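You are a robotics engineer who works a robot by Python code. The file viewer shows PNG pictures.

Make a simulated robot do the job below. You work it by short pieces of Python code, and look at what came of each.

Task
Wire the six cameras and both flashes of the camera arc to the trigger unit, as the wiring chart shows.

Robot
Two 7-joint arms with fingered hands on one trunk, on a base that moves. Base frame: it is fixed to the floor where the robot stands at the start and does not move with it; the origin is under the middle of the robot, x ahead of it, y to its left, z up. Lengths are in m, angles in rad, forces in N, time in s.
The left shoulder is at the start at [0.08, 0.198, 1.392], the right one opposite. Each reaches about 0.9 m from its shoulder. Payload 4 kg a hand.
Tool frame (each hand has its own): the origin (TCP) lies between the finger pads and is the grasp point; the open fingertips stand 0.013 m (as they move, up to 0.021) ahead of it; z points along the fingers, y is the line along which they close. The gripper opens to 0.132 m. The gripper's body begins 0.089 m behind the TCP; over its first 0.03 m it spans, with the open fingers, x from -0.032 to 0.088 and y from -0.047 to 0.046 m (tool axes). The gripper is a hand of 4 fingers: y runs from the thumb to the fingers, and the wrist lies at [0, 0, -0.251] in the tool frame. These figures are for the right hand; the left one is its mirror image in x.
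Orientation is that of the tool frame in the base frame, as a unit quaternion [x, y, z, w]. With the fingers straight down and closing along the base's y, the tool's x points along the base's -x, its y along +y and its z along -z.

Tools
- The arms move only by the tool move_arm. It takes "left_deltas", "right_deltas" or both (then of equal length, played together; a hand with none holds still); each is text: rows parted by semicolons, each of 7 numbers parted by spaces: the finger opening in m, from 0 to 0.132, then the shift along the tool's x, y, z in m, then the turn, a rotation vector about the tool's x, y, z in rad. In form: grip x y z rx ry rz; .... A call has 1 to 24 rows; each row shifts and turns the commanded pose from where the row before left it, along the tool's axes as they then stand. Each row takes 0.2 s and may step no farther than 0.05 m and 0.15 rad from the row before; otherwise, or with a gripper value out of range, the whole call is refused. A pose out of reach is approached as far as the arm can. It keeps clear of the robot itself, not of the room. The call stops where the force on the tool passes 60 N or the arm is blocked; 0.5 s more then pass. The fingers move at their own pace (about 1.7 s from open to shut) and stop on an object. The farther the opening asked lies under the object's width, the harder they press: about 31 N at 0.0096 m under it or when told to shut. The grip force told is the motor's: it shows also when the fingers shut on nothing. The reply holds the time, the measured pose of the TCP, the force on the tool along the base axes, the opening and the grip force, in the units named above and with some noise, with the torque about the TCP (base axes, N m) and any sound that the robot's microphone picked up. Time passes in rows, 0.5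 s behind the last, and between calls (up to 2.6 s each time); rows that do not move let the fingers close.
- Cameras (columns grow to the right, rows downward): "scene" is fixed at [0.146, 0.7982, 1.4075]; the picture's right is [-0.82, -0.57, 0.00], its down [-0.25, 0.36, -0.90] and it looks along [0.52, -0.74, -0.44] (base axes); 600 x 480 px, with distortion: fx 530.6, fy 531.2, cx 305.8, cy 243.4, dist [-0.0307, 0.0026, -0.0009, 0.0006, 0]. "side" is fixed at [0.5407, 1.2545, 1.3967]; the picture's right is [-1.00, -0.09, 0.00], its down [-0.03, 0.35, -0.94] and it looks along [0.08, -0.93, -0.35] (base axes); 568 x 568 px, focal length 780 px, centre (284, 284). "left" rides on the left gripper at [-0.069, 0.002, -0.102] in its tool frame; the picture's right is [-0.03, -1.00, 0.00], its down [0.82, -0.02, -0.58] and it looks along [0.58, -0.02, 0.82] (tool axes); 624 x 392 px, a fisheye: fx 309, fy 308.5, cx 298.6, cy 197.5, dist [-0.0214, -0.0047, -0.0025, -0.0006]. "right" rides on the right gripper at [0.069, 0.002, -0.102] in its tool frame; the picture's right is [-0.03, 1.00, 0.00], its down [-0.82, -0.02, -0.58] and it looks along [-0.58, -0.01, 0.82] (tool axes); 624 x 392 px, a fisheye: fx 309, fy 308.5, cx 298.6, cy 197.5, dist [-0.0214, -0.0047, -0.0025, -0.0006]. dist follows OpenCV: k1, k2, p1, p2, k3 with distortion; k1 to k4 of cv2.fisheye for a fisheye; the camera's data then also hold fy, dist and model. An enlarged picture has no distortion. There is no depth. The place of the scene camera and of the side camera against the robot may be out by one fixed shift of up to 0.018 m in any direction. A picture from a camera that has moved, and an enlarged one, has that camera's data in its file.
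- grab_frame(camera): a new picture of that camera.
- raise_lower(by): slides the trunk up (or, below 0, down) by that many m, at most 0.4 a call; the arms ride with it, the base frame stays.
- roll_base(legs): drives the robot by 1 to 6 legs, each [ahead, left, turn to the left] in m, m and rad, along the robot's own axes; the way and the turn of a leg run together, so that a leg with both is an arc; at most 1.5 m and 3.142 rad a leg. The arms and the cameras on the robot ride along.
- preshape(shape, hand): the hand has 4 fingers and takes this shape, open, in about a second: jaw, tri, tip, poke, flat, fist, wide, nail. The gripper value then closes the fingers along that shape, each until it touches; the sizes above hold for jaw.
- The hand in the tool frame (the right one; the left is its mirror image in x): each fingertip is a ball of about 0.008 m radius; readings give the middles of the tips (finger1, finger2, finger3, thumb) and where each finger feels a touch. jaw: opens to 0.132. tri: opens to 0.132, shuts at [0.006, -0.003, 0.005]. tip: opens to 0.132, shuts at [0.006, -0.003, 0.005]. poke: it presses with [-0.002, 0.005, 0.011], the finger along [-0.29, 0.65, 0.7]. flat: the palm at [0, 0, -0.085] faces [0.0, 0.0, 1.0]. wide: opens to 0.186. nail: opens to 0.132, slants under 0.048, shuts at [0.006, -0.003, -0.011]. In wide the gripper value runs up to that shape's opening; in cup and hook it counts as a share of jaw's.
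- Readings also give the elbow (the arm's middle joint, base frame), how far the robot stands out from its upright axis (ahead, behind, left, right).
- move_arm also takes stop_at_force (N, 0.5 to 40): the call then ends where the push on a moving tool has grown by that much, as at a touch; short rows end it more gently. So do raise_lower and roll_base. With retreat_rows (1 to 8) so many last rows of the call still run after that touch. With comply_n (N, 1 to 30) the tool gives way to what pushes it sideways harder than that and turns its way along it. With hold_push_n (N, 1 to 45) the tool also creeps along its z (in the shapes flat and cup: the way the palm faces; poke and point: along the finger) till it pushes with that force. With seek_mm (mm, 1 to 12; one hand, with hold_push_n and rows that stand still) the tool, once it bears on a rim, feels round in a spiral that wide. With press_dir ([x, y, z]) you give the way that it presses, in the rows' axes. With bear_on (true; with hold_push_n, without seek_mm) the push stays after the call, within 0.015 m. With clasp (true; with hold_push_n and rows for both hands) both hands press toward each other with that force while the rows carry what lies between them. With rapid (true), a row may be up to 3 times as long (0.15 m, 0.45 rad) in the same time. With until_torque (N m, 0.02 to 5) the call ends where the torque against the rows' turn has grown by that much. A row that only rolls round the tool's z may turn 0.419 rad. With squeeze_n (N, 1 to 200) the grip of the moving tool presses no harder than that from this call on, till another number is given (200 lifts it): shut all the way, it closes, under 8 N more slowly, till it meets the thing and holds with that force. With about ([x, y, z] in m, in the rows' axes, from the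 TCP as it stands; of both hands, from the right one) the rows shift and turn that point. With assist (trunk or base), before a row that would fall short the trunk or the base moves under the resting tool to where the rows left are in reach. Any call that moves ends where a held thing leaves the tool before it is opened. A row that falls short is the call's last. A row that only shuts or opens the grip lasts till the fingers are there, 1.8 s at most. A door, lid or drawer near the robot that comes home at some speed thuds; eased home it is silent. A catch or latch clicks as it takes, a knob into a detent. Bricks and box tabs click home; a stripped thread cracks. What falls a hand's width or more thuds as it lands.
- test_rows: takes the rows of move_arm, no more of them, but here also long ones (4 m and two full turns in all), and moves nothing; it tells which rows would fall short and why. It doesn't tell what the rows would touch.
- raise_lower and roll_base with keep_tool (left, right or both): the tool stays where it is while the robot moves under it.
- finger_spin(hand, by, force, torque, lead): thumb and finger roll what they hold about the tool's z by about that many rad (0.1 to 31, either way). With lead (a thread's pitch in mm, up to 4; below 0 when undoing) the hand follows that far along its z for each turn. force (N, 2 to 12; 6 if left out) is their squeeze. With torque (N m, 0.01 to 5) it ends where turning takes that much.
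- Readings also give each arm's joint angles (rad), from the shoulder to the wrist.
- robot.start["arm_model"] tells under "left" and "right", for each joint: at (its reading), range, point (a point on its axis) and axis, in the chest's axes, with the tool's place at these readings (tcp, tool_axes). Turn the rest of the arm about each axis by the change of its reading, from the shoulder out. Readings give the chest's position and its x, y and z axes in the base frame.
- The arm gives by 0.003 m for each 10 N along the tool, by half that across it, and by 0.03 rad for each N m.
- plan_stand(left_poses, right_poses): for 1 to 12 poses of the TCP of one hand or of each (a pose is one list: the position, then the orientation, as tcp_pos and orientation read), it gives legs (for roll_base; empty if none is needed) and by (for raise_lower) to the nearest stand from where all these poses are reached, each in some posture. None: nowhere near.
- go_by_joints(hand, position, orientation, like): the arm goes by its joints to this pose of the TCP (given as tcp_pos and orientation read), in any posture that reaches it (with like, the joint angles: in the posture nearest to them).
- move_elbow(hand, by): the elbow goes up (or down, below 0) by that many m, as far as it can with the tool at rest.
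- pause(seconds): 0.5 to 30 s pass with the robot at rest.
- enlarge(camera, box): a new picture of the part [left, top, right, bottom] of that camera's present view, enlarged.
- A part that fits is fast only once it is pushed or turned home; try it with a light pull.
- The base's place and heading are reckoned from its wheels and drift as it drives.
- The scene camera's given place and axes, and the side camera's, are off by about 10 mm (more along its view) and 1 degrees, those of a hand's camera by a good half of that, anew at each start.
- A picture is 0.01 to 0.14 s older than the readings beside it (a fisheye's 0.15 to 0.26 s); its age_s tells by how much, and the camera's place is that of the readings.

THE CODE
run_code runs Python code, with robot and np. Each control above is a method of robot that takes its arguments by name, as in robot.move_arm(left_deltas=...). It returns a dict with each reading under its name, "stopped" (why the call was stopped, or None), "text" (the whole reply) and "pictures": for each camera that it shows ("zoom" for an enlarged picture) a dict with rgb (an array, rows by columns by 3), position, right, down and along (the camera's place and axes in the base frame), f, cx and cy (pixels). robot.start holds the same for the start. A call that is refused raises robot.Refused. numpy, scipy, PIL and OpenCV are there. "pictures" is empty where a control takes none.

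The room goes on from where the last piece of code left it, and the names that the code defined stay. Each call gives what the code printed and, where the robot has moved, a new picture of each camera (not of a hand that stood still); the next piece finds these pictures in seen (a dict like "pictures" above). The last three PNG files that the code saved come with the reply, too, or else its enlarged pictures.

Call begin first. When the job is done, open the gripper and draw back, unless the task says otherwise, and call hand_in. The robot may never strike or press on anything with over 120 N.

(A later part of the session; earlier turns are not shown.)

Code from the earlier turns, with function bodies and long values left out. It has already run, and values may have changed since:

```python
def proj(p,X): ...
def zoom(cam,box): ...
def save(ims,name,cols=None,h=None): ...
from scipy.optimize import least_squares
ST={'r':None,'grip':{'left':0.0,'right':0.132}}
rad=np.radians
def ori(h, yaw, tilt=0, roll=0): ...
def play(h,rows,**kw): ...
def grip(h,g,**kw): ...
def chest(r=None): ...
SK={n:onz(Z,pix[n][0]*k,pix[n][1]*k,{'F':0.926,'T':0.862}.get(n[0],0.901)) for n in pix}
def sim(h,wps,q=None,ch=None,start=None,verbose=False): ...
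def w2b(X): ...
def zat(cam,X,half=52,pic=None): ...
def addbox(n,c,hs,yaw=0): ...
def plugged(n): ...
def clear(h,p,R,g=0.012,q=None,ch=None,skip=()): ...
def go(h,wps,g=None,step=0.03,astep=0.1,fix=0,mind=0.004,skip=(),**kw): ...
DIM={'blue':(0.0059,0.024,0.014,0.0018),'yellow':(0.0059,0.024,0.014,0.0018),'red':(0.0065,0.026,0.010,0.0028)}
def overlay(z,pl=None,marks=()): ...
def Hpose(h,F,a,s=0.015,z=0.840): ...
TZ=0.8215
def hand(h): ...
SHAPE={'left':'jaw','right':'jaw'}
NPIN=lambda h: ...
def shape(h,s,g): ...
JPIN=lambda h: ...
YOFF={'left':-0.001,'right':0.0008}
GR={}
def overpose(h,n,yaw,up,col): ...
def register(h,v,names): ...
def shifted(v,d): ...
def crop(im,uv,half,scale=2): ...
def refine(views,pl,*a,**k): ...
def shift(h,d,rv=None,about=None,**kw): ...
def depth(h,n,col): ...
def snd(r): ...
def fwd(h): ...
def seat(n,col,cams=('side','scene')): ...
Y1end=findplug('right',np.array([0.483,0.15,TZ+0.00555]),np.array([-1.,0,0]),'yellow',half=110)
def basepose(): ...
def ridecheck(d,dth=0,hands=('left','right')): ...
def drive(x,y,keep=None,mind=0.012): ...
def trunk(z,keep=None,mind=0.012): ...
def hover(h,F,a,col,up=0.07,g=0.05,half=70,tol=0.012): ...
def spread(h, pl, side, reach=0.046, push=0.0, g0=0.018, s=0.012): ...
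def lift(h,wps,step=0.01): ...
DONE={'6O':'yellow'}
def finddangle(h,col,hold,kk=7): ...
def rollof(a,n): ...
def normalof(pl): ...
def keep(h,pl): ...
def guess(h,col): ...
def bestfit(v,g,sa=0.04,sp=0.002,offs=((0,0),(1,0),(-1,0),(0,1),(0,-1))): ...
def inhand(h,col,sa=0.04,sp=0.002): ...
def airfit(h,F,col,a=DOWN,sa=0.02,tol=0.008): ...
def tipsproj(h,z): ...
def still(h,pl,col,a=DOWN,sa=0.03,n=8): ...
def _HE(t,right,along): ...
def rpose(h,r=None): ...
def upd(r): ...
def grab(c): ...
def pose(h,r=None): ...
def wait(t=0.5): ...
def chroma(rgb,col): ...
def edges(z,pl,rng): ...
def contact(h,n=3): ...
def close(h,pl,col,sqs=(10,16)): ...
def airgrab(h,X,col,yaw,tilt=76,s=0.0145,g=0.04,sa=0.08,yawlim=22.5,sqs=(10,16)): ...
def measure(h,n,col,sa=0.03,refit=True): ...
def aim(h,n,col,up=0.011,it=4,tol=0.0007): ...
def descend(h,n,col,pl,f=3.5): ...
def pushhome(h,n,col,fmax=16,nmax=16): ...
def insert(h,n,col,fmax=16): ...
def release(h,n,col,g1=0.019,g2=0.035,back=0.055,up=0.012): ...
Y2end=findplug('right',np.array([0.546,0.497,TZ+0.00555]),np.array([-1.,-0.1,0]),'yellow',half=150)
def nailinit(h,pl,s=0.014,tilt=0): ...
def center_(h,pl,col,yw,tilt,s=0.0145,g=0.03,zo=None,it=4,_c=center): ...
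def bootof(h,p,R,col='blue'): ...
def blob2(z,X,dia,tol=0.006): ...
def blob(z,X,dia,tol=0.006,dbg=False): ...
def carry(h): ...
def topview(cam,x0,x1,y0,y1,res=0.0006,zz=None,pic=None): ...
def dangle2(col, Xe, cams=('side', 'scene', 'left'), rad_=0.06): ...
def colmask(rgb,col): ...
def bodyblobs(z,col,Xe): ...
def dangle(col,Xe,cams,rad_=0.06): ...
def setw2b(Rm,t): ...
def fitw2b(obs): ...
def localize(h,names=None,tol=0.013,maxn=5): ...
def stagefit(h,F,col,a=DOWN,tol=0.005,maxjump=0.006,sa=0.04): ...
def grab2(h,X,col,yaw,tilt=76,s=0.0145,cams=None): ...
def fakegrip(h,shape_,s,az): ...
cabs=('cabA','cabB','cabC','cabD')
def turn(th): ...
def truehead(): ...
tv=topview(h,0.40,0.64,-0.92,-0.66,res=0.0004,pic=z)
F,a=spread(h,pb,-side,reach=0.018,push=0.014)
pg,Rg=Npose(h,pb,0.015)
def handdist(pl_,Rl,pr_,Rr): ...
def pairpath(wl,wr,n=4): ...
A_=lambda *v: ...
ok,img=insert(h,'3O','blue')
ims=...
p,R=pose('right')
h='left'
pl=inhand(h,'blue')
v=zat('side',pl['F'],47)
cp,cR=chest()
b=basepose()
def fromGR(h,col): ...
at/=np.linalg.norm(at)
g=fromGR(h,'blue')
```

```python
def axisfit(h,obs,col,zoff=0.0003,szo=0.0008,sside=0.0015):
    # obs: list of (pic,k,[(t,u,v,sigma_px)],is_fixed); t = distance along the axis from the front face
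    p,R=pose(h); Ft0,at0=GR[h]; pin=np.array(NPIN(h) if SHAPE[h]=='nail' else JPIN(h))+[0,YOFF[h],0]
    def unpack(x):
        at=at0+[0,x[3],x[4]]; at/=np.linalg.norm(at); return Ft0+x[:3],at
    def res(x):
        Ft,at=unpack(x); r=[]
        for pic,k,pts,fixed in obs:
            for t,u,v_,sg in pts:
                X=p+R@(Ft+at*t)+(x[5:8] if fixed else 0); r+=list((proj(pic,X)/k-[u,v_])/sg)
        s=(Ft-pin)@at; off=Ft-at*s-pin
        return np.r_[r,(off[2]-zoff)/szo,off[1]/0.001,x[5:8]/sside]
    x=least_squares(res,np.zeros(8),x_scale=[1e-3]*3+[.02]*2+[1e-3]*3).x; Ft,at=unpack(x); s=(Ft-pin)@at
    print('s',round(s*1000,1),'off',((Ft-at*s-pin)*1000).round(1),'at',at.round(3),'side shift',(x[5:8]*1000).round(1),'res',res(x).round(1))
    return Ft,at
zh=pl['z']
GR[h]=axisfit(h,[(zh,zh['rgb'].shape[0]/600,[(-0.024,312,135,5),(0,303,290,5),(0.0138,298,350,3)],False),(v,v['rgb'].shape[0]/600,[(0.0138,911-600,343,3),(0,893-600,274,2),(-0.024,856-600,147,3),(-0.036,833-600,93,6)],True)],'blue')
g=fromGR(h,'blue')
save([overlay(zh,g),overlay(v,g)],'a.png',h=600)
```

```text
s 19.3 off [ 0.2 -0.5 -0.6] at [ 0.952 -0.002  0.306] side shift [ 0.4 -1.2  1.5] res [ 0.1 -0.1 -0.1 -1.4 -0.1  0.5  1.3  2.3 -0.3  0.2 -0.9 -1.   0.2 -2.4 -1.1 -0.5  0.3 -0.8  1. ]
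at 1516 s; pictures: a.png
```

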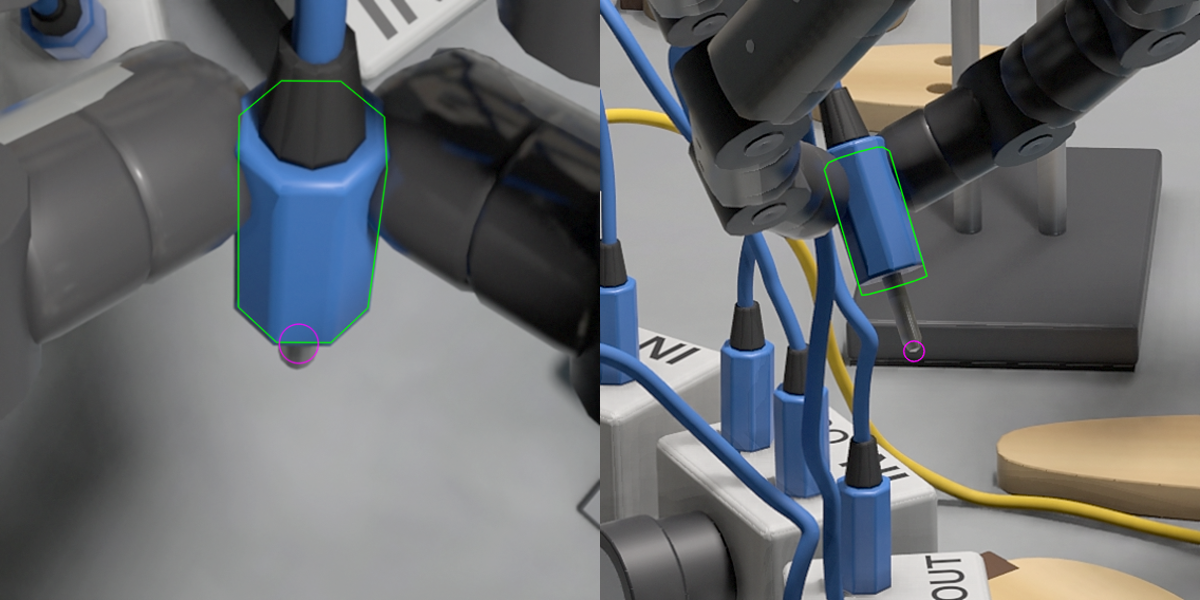

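```python
measure_old=measure; FREEZE={'left':False,'right':False}
def measure(h,n,col,sa=0.03,refit=True): return measure_old(h,n,col,sa,refit and not FREEZE[h])
FREEZE['left']=True
lift(h,[(np.array([0.645,0.405,1.055]),ori(h,-42,55))],step=0.01)
drive(0.025,0.16,keep='left'); hand(h)
po,Ro=overpose(h,'4I',-11,0.013,'blue')[:2]
wps=[(np.array([0.645,0.365,1.035]),ori(h,-26,65)),(po+[-0.012,0.003,0.035],ori(h,-13,71))]
for p,R in wps: print(np.linalg.norm(bootof(h,p,R)-(SK['3O']+[0,0,0.038])),clear(h,p,R,0.003))
print(sim(h,wps+[(po,Ro)],verbose=True)[:2])
lift(h,wps,step=0.012)
wait(0.5); print(localize(h,tol=0.008))
g=fromGR(h,'blue'); z=zat(h,g['F'],60); v=zat('side',g['F'],47)
save([overlay(z,g,[SK['4I']]),overlay(v,g,[SK['4I']])],'a.png',h=600)
```

```text
left w 0.0016 f 16.3 tips [[0.0177, 0.0104, 0.0053], [0.018, -0.0111, 0.0064]] touch [None, [0.018, 0.0044, 0.0056], [0.0176, -0.006, 0.007], None] F [-0.4, 0.4, 0.6]
base [0.0236, 0.159, 0.027] None
left w 0.0016 f 16.1 tips [[0.0177, 0.0104, 0.0053], [0.018, -0.0111, 0.0064]] touch [None, [0.0179, 0.0049, 0.0053], [0.0175, -0.0061, 0.0062], None] F [0.5, -0.6, -0.2]
0.10040452469140561 (0.0318, 'cabB', 14)
0.07828146877550139 (0.0343, 'cabD', 26)
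   0.0 [ 0.26 -0.47  1.13  1.24  1.13 -1.24  1.08]
   0.0 [ 0.05 -0.53  0.93  1.38  0.7  -0.72  1.23]
   0.0 [ 0.01 -0.44  0.81  1.33  0.64 -0.57  1.2 ]
(np.float64(0.0), np.float64(0.18))
left w 0.0016 f 15.8 tips [[0.0177, 0.0104, 0.0053], [0.018, -0.0111, 0.0064]] touch [None, [0.0183, 0.0053, 0.0051], [0.0188, -0.0056, 0.0055], None] F [-0.4, -0.5, 0.5]
localize ['4I', 'FR', 'FL'] shift mm [0.3 2.9 0. ] rot 0.03 res 2.36 total rot 1.45
True
at 1529 s; pictures: scene, right, left, side, a.png
```

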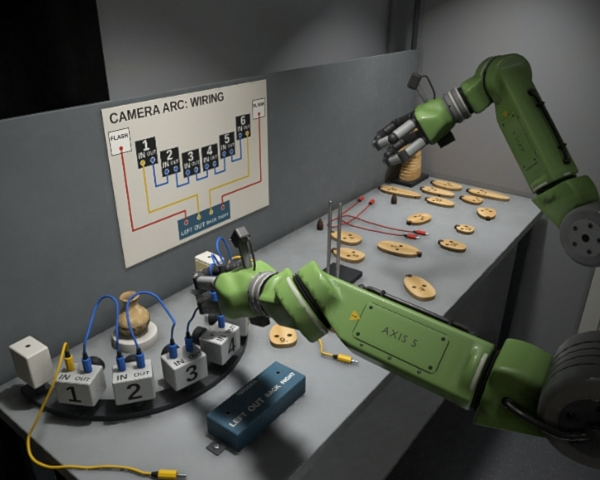

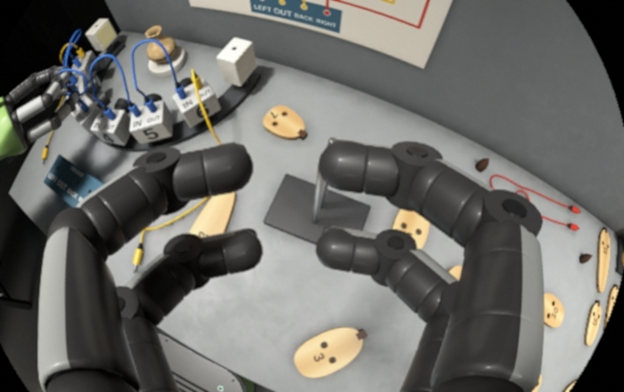

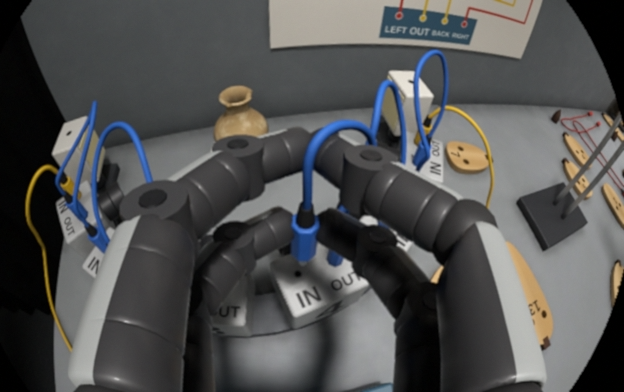

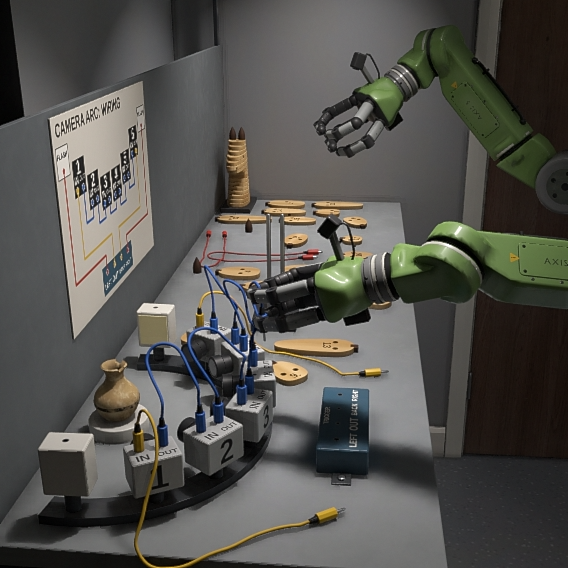

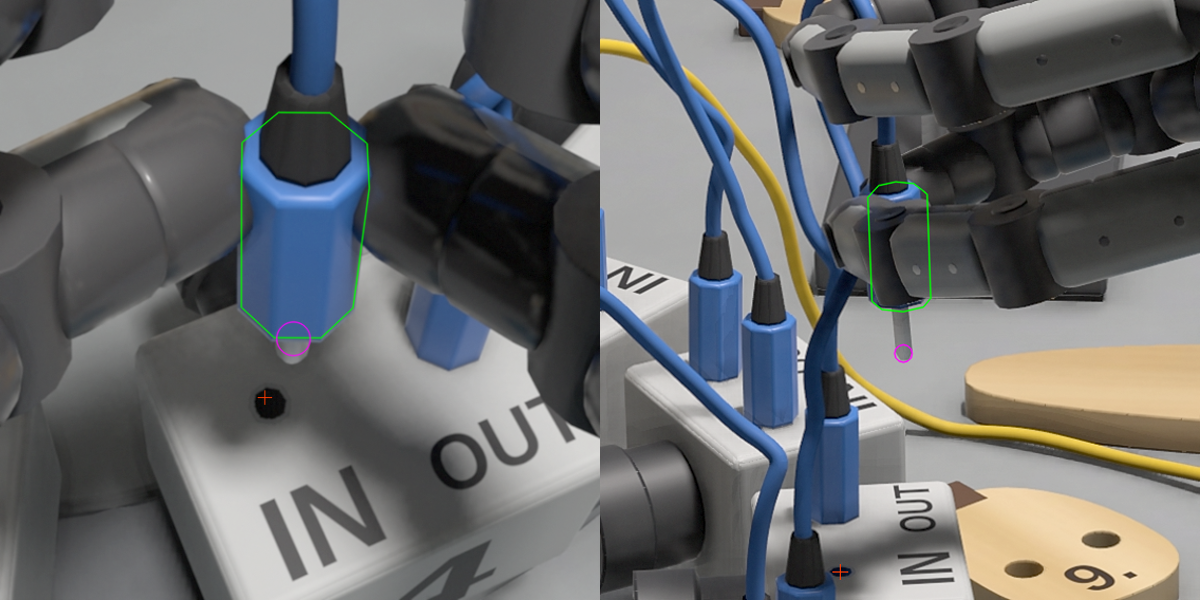

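```python
Xc=SK['4I']+[0.0,0.01,0.08]
save([zat('scene',Xc,60),zat('right',Xc,48),zat('side',Xc,75),zoom('left',[230,90,430,290])],'a.png',cols=2,h=600)
```

```text
at 1529 s; pictures: a.png
```

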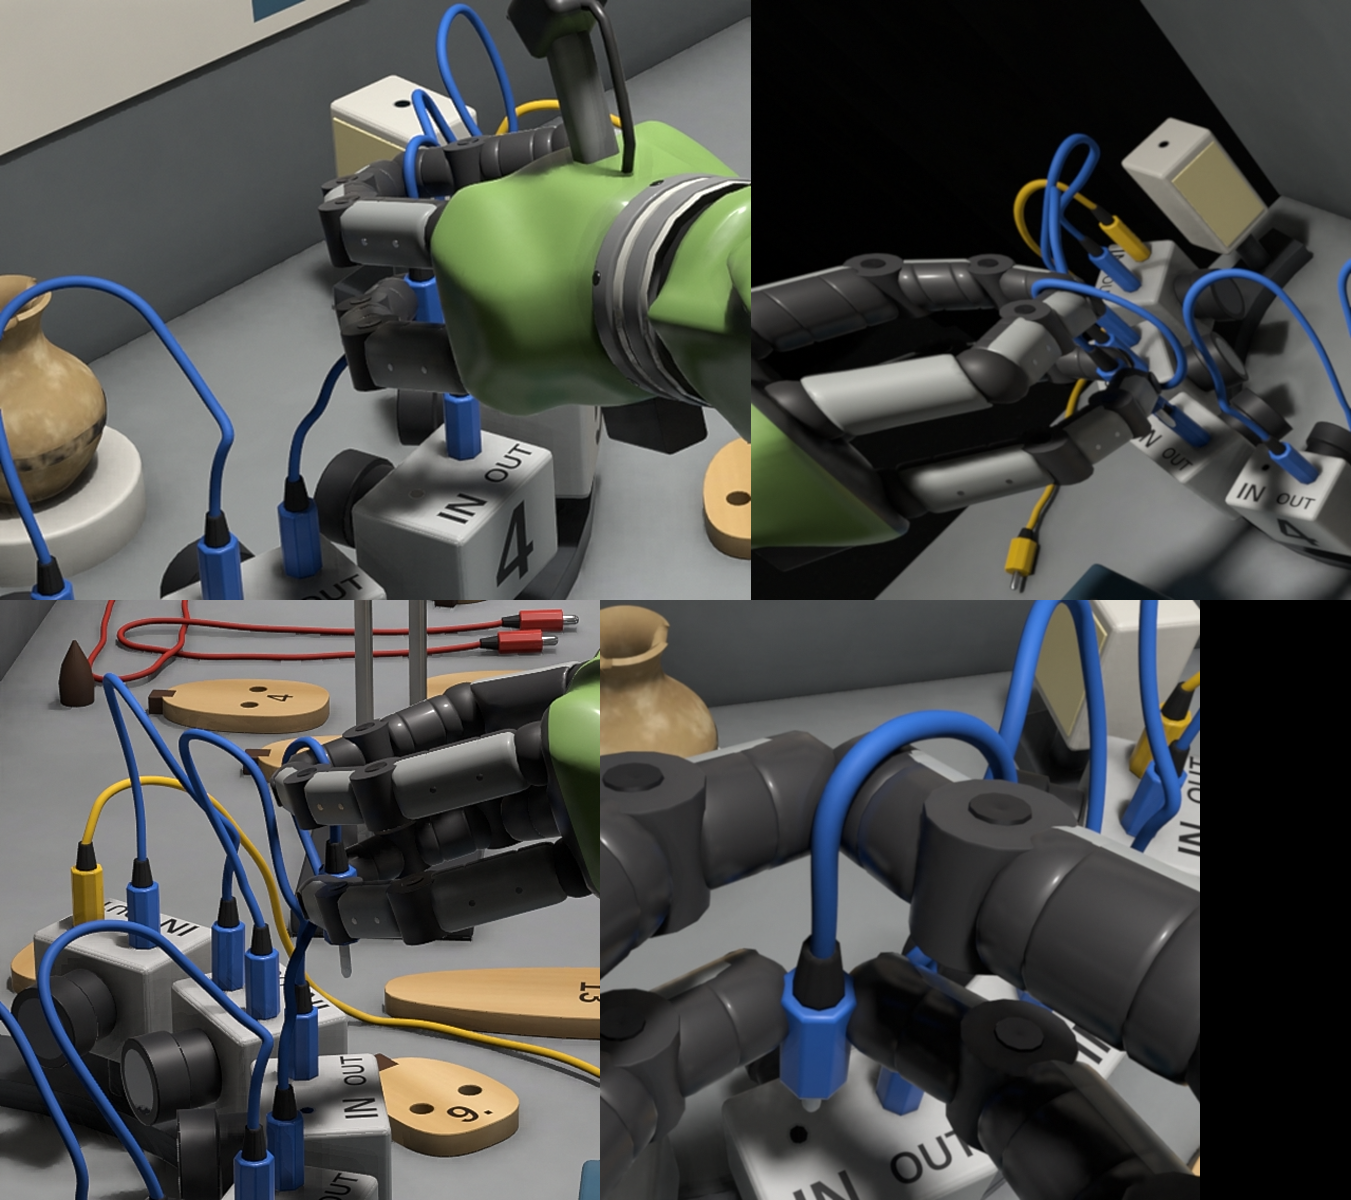

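```python
p,R=pose(h); print(p)
wps=[(np.array([0.635,0.315,1.035]),ori(h,-13,68)),(np.array([0.635,0.285,1.045]),ori(h,-13,66))]
for p_,R_2 in wps: print(np.linalg.norm(bootof(h,p_,R_2)-(SK['3O']+[0,0,0.038])),clear(h,p_,R_2,0.003))
lift(h,wps,step=0.008)
wait(0.5)
Xc=SK['4I']+[-0.01,-0.01,0.1]
save([zat('scene',Xc,75),zat('right',Xc,60),zat('side',Xc,85),zoom('left',[170,50,430,310])],'a.png',cols=2,h=550)
```

```text
[0.6495 0.3333 1.0002]
0.12204138871207595 (0.0491, 'cabD', 39)
0.1480563363991905 (0.051, 'cabD', 39)
STOPPED stopped in row 4 (left hand): the held thing left the tool; the commanded pose is now the measured one
Traceback (most recent call last):
  File "code172", line 4, in <module>
    lift(h,wps,step=0.008)
    ~~~~^^^^^^^^^^^^^^^^^^
  File "code64", line 6, in lift
    go(h,[wp],step=step,astep=0.06)
    ~~^^^^^^^^^^^^^^^^^^^^^^^^^^^^^
RuntimeError: stopped in row 4 (left hand): the held thing left the tool; the commanded pose is now the measured one
at 1532 s; pictures: scene, left, side
```

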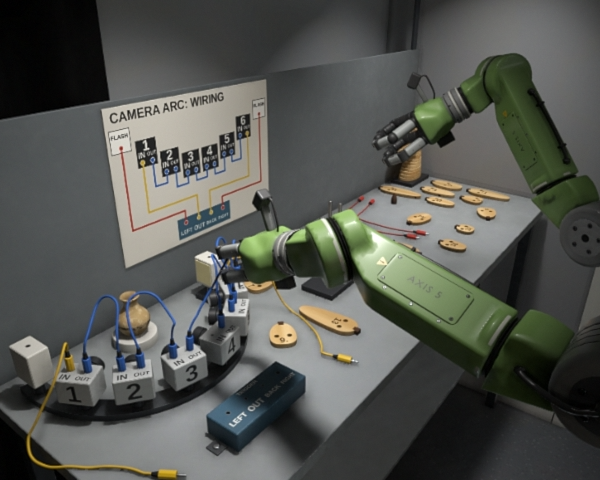

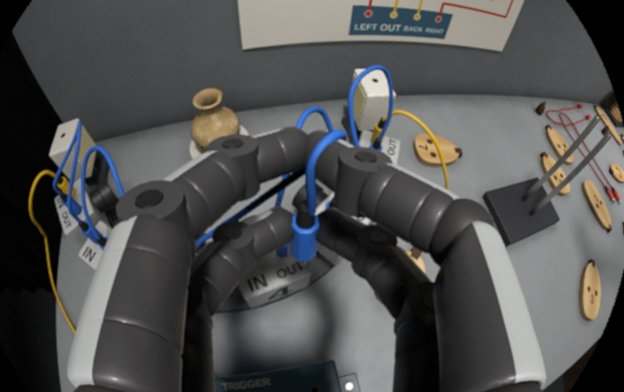

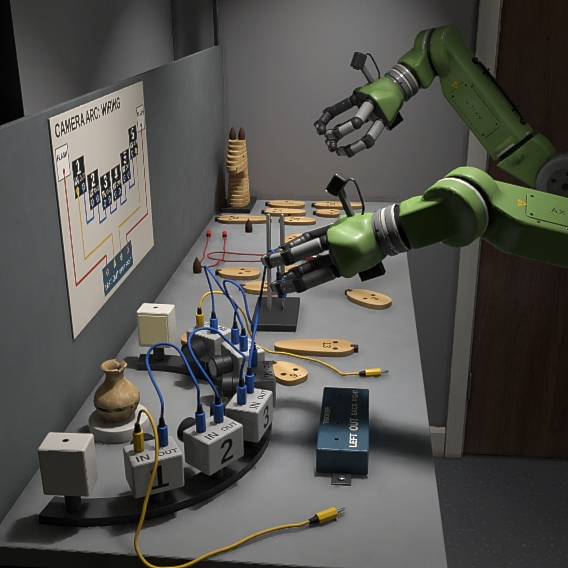

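```python
hand(h); p,R=pose(h); print(p, ST['grip'])
play(h,[[0.0,0,0,0,0,0,0]]*2,squeeze_n=16); hand(h)
po,Ro=overpose(h,'4I',-11,0.013,'blue')[:2]
wps=[(np.array([0.665,0.325,1.03]),ori(h,-5,70)),(po+[0.014,0.004,0.03],Ro),(po+[0.0,0.0,0.018],Ro)]
for p_,R_2 in wps: print(np.linalg.norm(bootof(h,p_,R_2)-(SK['3O']+[0,0,0.038])),clear(h,p_,R_2,0.003))
for wp in wps:
    try: go(h,[wp],step=0.008,astep=0.05,skip=cabs)
    except RuntimeError as e: print(e); break
hand(h); wait(0.5)
Xc=SK['4I']+[0,0.01,0.07]
g=fromGR(h,'blue')
save([zat('scene',Xc,60),overlay(zat(h,g['F'],60),g),overlay(zat('side',Xc,70),g),zoom('left',[170,50,430,310])],'a.png',cols=2,h=550)
```

```text
left w 0.0013 f 16.3 tips [[0.0177, 0.0104, 0.0053], [0.018, -0.0111, 0.0064]] touch [None, [0.0183, 0.0048, 0.005], [0.0167, -0.006, 0.0055], None] F [1.0, 4.2, -5.6]
[0.634  0.2965 1.0332] {'left': 0.0, 'right': 0.02}
left w 0.0013 f 15.5 tips [[0.0177, 0.0104, 0.0053], [0.018, -0.0111, 0.0064]] touch [None, [0.0179, 0.0052, 0.0053], [0.0179, -0.0066, 0.0059], None] F [0.52, 3.52, -4.37]
0.10934949144497477 (0.0227, 'cabD', 26)
0.0740943627164608 (0.0141, 'cabD', 27)
0.06676558334100018 (0.0221, 'cabD', 26)
left w 0.0017 f 15.4 tips [[0.0177, 0.0104, 0.0053], [0.018, -0.0111, 0.0064]] touch [None, [0.0185, 0.0055, 0.0053], [0.0181, -0.006, 0.0058], None] F [0.0, 0.0, 0.7]
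at 1538 s; pictures: scene, left, side, a.png
```

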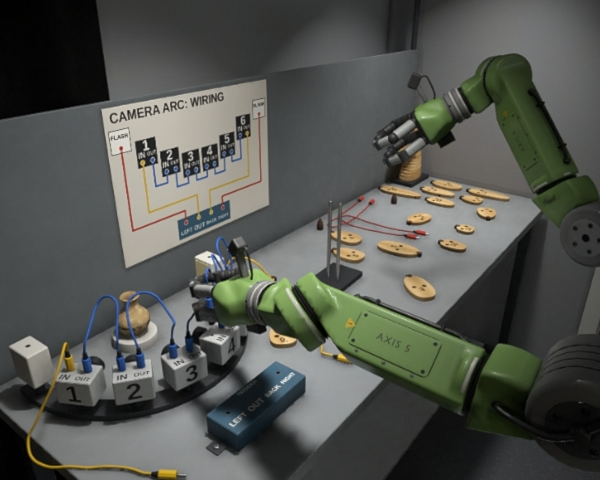

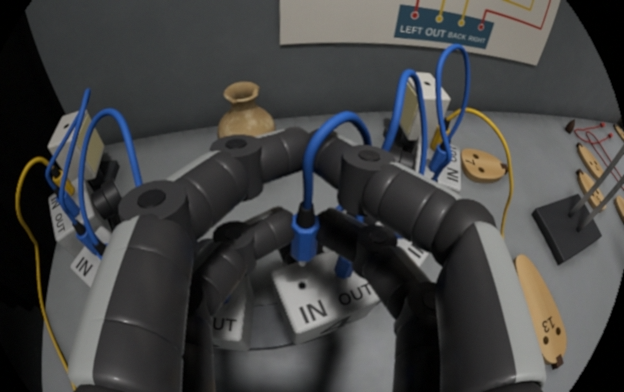

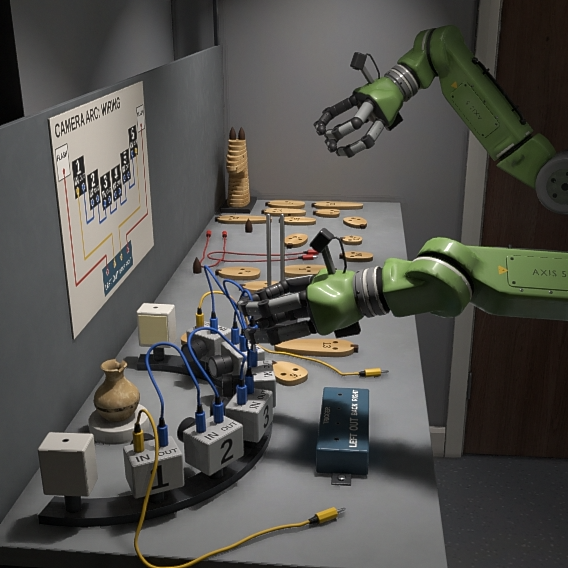

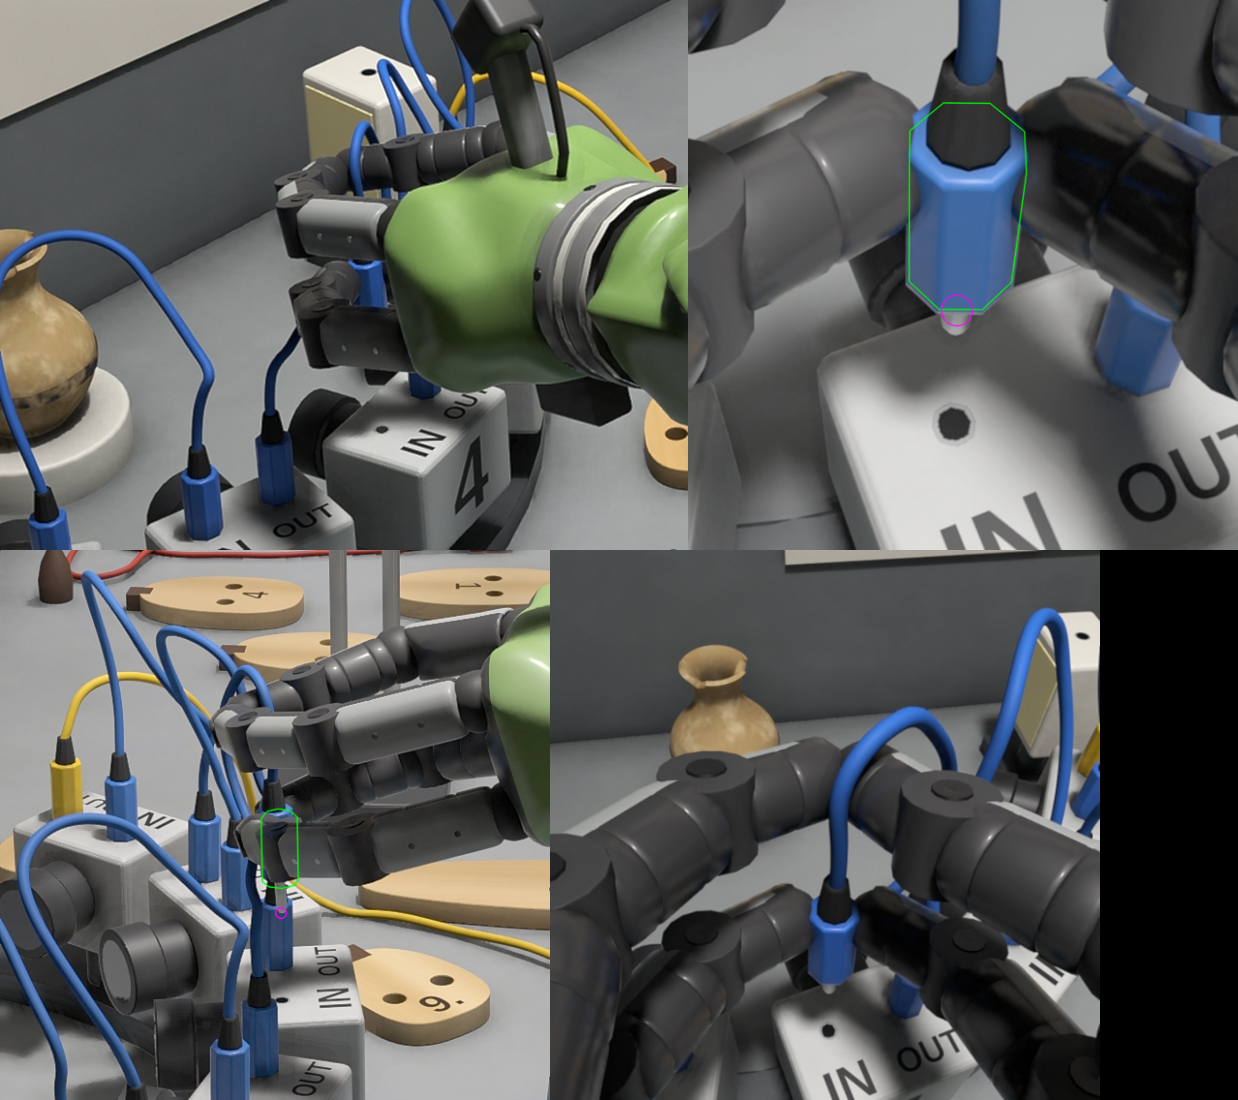

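```python
Ft,at=GR[h]; pin=Ft-at*0.0193+[0,0,0.0004]; at=np.array([0.96,-0.002,0.278]); at/=np.linalg.norm(at); GR[h]=(pin+at*0.0193,at)
pl=aim(h,'4I','blue'); hand(h)
v=zat('side',pl['F']+[0,0,0.005],47); v2=zat('scene',pl['F']+[0,0,0.005],50)
save([overlay(pl['z'],pl),overlay(v,pl),overlay(v2,pl)],'a.png',h=600)
```

```text
reg [1.6 0.7 0.5] tip-socket mm [ 0.7  0.5 31.2] tilt 1.6
  reg [0.7 0.8 0.2] tip-socket mm [ 1.3  1.9 12.6] tilt 0.2
  reg [0.4 0.7 0.1] tip-socket mm [ 0.2 -0.7  9.1] tilt 0.2
  reg [0.8 0.6 0.3] tip-socket mm [-0.6 -0.6 11.9] tilt 0.1
left w 0.0017 f 15.8 tips [[0.0177, 0.0104, 0.0053], [0.018, -0.0111, 0.0064]] touch [None, [0.018, 0.0056, 0.005], [0.0181, -0.0061, 0.0065], None] F [-0.21, 0.17, 0.2]
at 1542 s; pictures: scene, left, side, a.png
```

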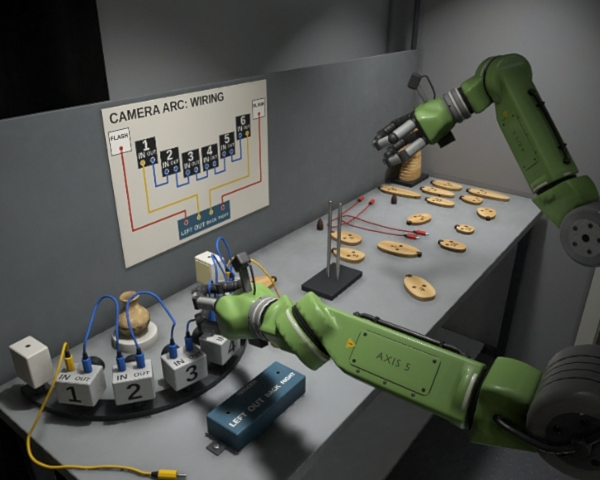

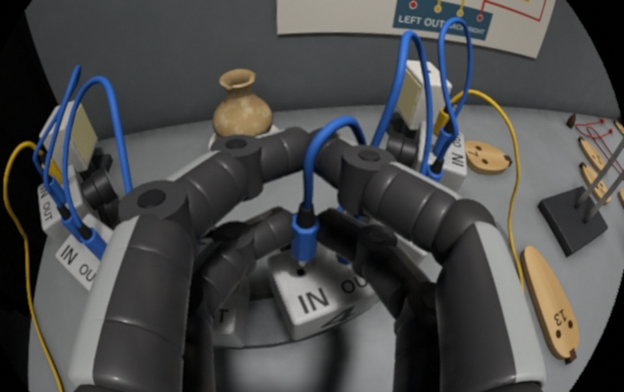

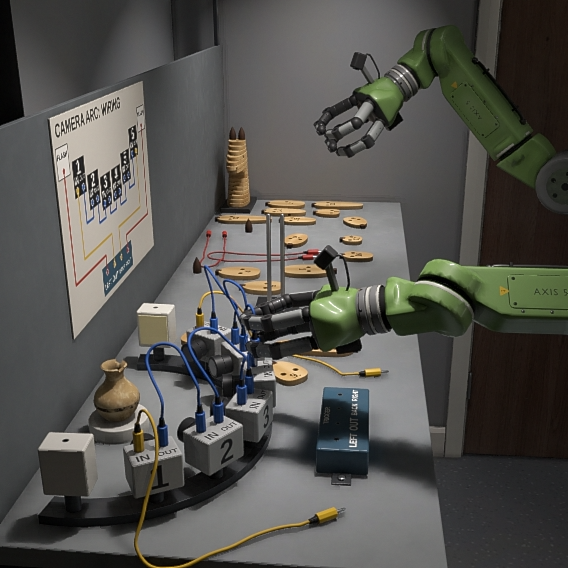

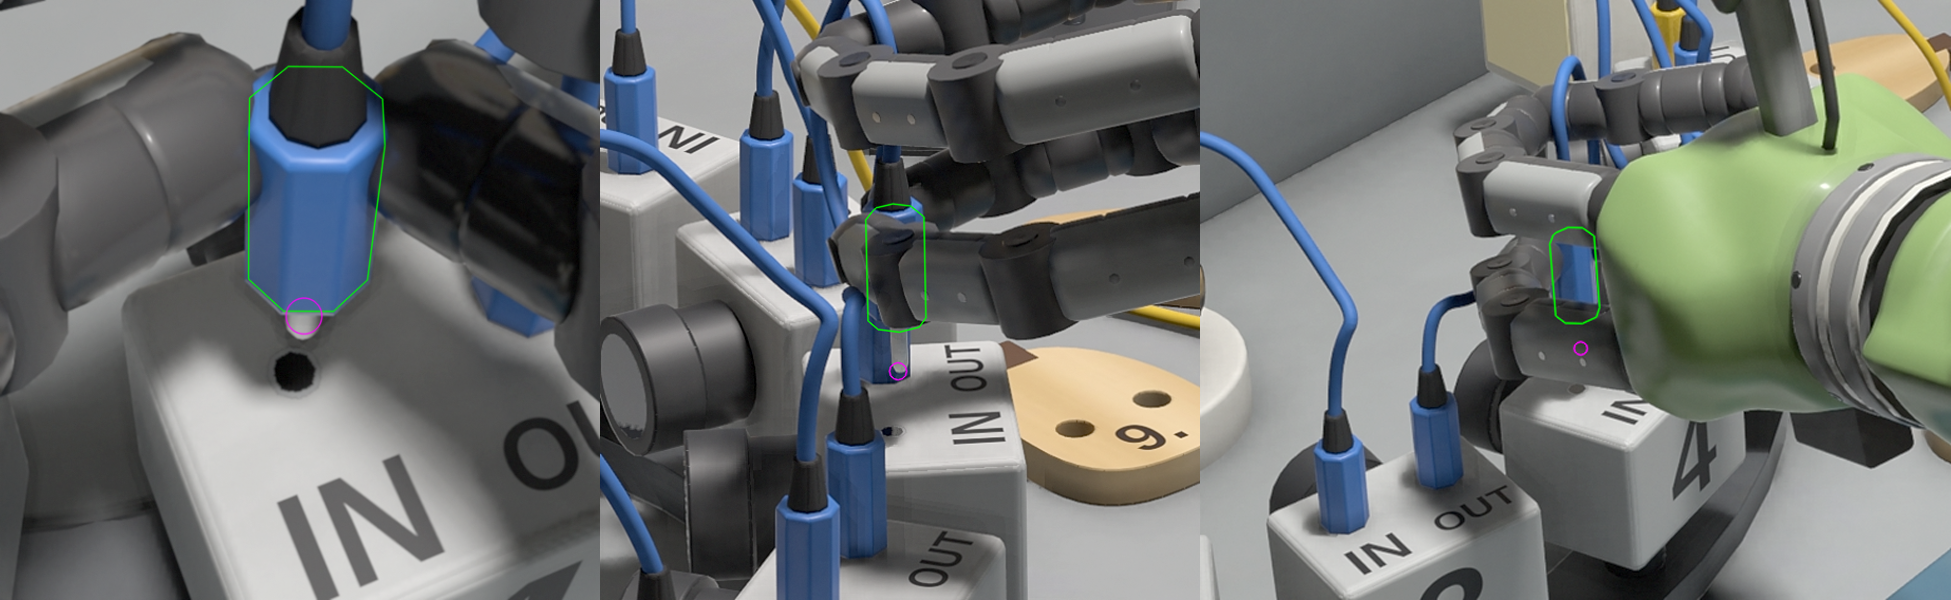

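```python
Ft,at=GR[h]; GR[h]=(Ft+[0.0002,0,-0.0007],at)
ok,img=insert(h,'4I','blue')
print(ok); hand(h)
ims=[img,zat(h,SK['4I']+[0,0,0.01],70),zat('side',SK['4I']+[0,0,0.025],47),zat('scene',SK['4I']+[0,0.02,0.025],50)]
save(ims,'a.png',cols=2,h=550)
```

```text
reg [0.8 0.6 0.3] tip-socket mm [-1.4 -0.4 11.9] tilt 0.1
  reg [0.6 0.8 0.2] tip-socket mm [-0.8  0.6 11.3] tilt 0.2
  reg [-0.4  1.7 -0.3] tip-socket mm [-0.6 -0.3 11.5] tilt 0.2
  reg [1.3 0.6 0.5] tip-socket mm [ 0.  -0.4 11.4] tilt 0.3
STOPPED stopped in row 16 (left hand): the force on the tool changed by as much as was asked; the commanded pose now lies on the row's line, as far along as the tool got
  tip [ 1.7  0.6 -5.3] F [-0.8, -1.2, 0.4] []
  push [(np.float64(2.8), ''), (np.float64(2.4), ''), (np.float64(3.8), ''), (np.float64(6.0), ''), (np.float64(5.8), ''), (np.float64(7.0), ''), (np.float64(7.6), ''), (np.float64(9.6), ''), (np.float64(9.6), 'snap'), (np.float64(8.2), ''), (np.float64(8.9), '')] tip [  0.5  -1.1 -16.5] F [-0.72  0.01  8.88]
  back [np.float64(5.6), np.float64(3.8), np.float64(3.0), np.float64(1.1), np.float64(-0.1), np.float64(-1.7)] tip [  0.4  -0.  -15.5] []
left w 0.0015 f 16.4 tips [[0.0177, 0.0104, 0.0053], [0.018, -0.0111, 0.0064]] touch [None, [0.0182, 0.0056, 0.0053], [0.0182, -0.0061, 0.006], None] F [-1.32, 0.01, -1.73]
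True
left w 0.0015 f 16.1 tips [[0.0177, 0.0104, 0.0053], [0.018, -0.0111, 0.0064]] touch [None, [0.0181, 0.0048, 0.0052], [0.0178, -0.006, 0.0057], None] F [-1.6, -0.7, -0.7]
at 1562 s; pictures: scene, left, side, a.png
```

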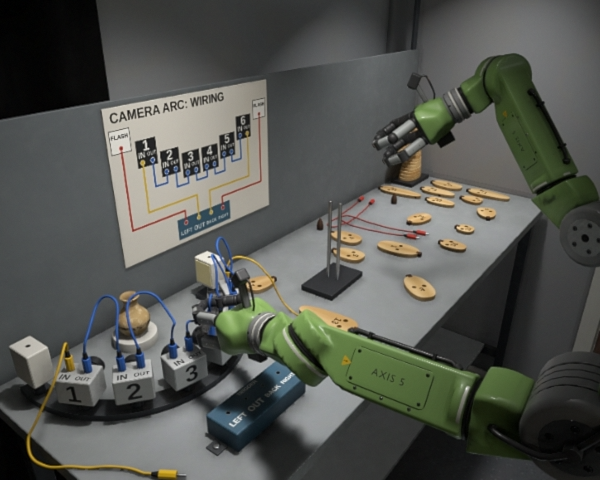

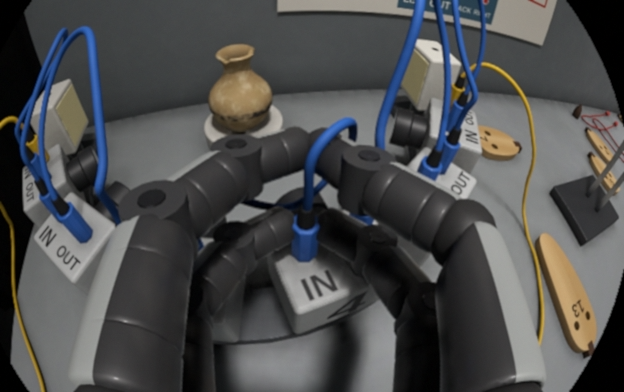

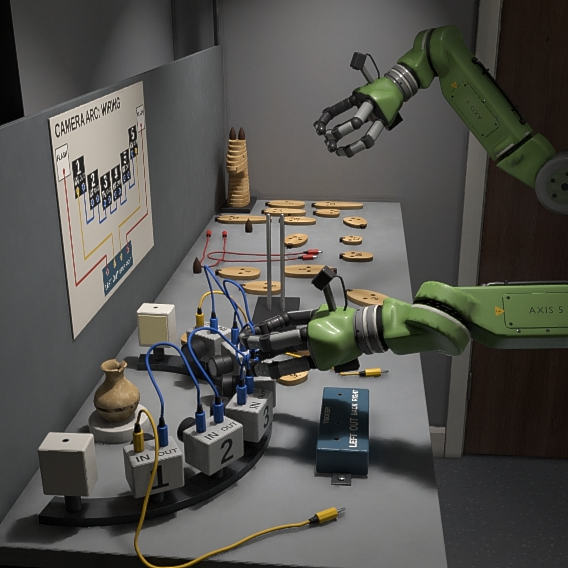

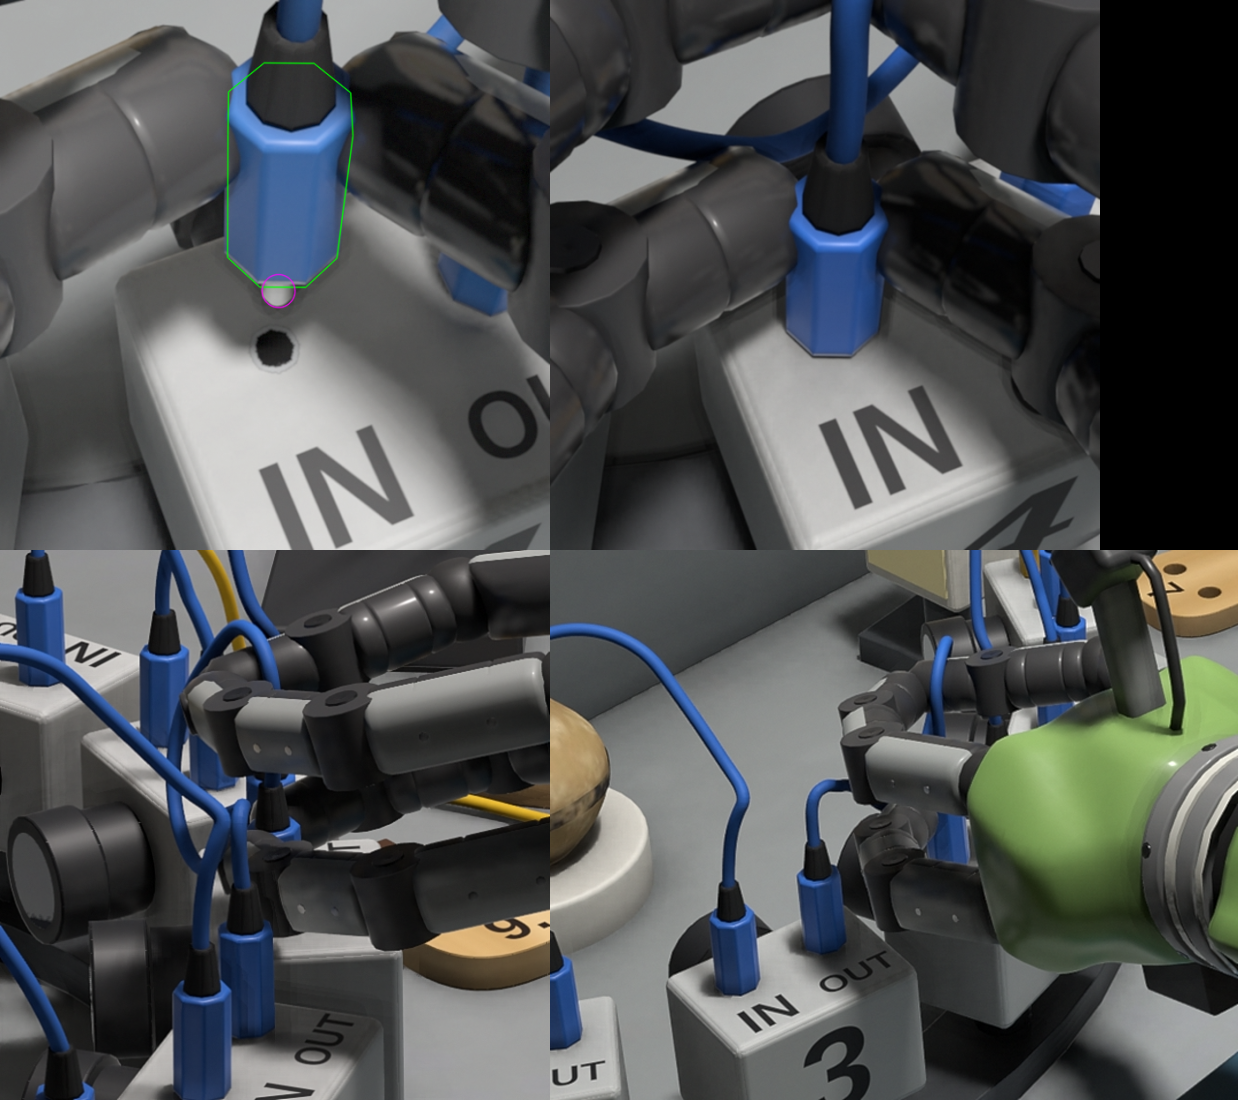

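```python
grip(h,0.016); hand(h)
f_=fwd(h)
r=shift(h,-0.016*f_,step=0.003,stop_at_force=3); hand(h)
i0=zoom('left',[170,50,430,310])
if not r['stopped']:
    grip(h,0.026)
    r=shift(h,-0.02*f_,step=0.004,stop_at_force=3); hand(h)
i1=zoom('left',[170,50,430,310])
plugged('4I'); DONE['4I']='blue'; FREEZE['left']=False
save([i0,i1,zat('side',SK['4I']+[0,0,0.025],55)],'a.png',h=550)
```

```text
left w 0.0168 f 0.1 tips [[0.018, 0.0156, 0.0053], [0.0173, -0.0151, 0.0046]] touch None F [-0.39, 0.39, -1.99]
left w 0.0165 f 0.1 tips [[0.018, 0.0156, 0.0053], [0.0174, -0.0165, 0.0045]] touch None F [0.4, -0.4, -0.4]
left w 0.0263 f 0.2 tips [[0.0181, 0.0205, 0.0052], [0.0186, -0.02, 0.0052]] touch None F [0.5, -0.7, 0.1]
at 1568 s; pictures: scene, left, side, a.png
```

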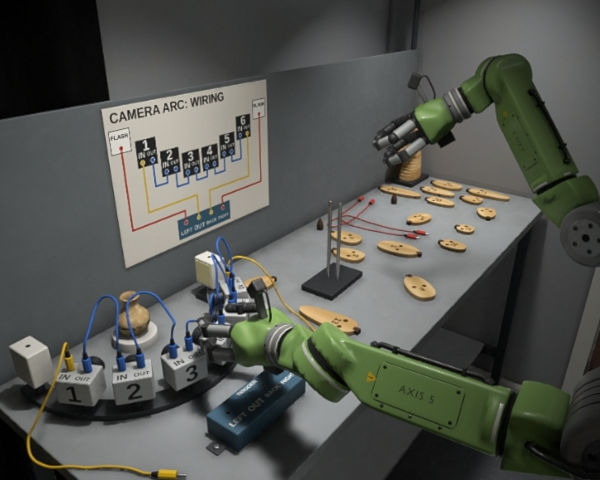

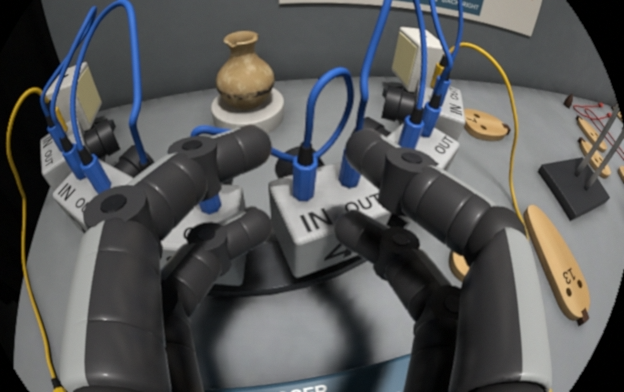

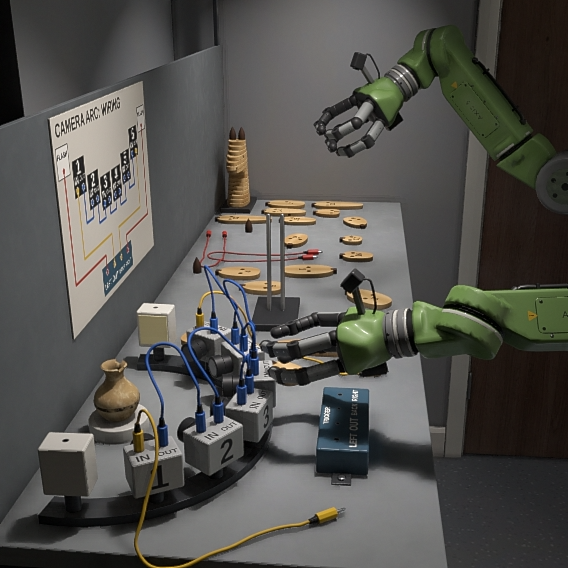

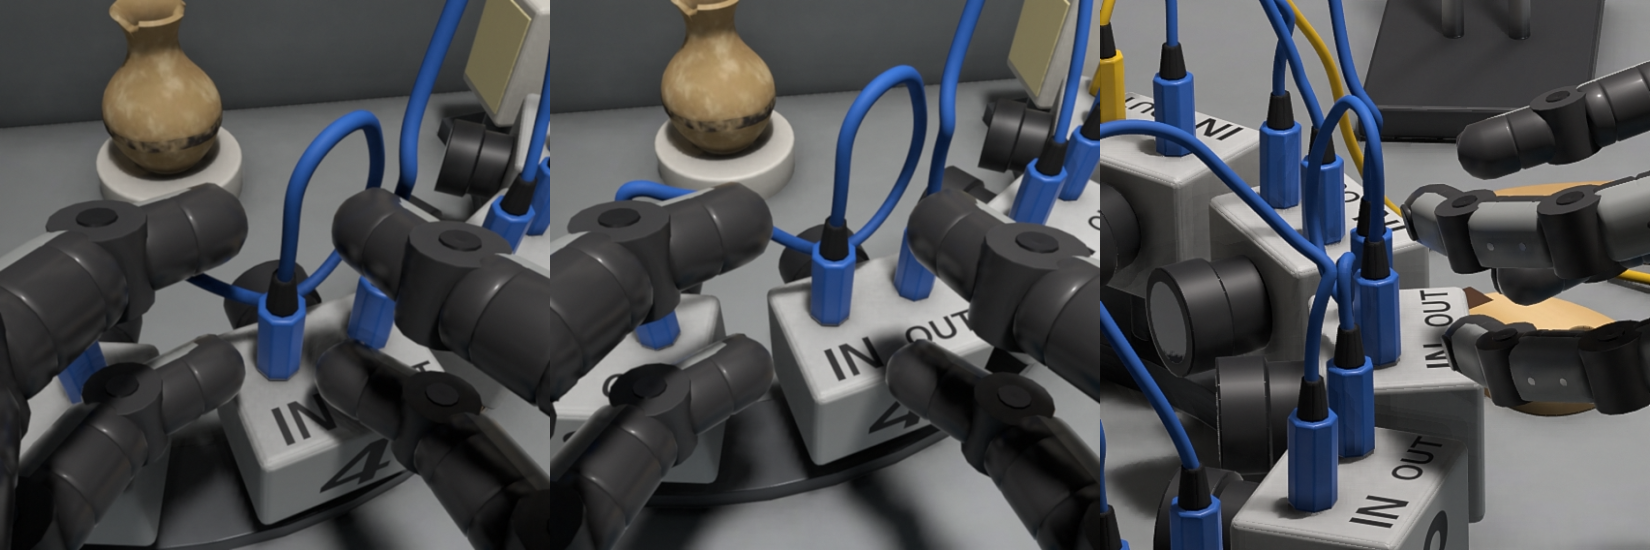

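```python
addbox('cabE',[0.675,0.32,0.95],[0.015,0.035,0.03])
p,R=pose('left')
go('left',[(p+[-0.03,0.01,0.05],R),(np.array([0.57,0.42,1.12]),ori('left',-22,55))],g=0.06)
print(Y1end,Y2end)
h='right'
shape(h,'jaw',0.09)
F=w2b([0.487,0.148,TZ+0.0055]); a=-np.array([np.cos(rad(15)),np.sin(rad(15)),0])
pg,Rg=Hpose(h,F,a)
wps=[(np.array([0.55,0.08,1.04]),ori(h,22,25)),(pg+[0,0,0.09],Rg)]
print(sim(h,wps,verbose=True)[:2])
go(h,wps,g=0.10); wait(0.5)
z=zat(h,F-a*0.03,170)
tv=topview(h,0.42,0.68,0.04,0.30,res=0.0004,pic=z)
save([tv,z],'a.png',h=600)
```

```text
STOPPED stopped in row 3 (left hand): the arm was blocked (arm near the robot's body); the commanded pose is now the measured one
Traceback (most recent call last):
  File "code177", line 3, in <module>
    go('left',[(p+[-0.03,0.01,0.05],R),(np.array([0.57,0.42,1.12]),ori('left',-22,55))],g=0.06)
    ~~^^^^^^^^^^^^^^^^^^^^^^^^^^^^^^^^^^^^^^^^^^^^^^^^^^^^^^^^^^^^^^^^^^^^^^^^^^^^^^^^^^^^^^^^^
RuntimeError: stopped in row 3 (left hand): the arm was blocked (arm near the robot's body); the commanded pose is now the measured one
at 1569 s; pictures: scene, left, side
```

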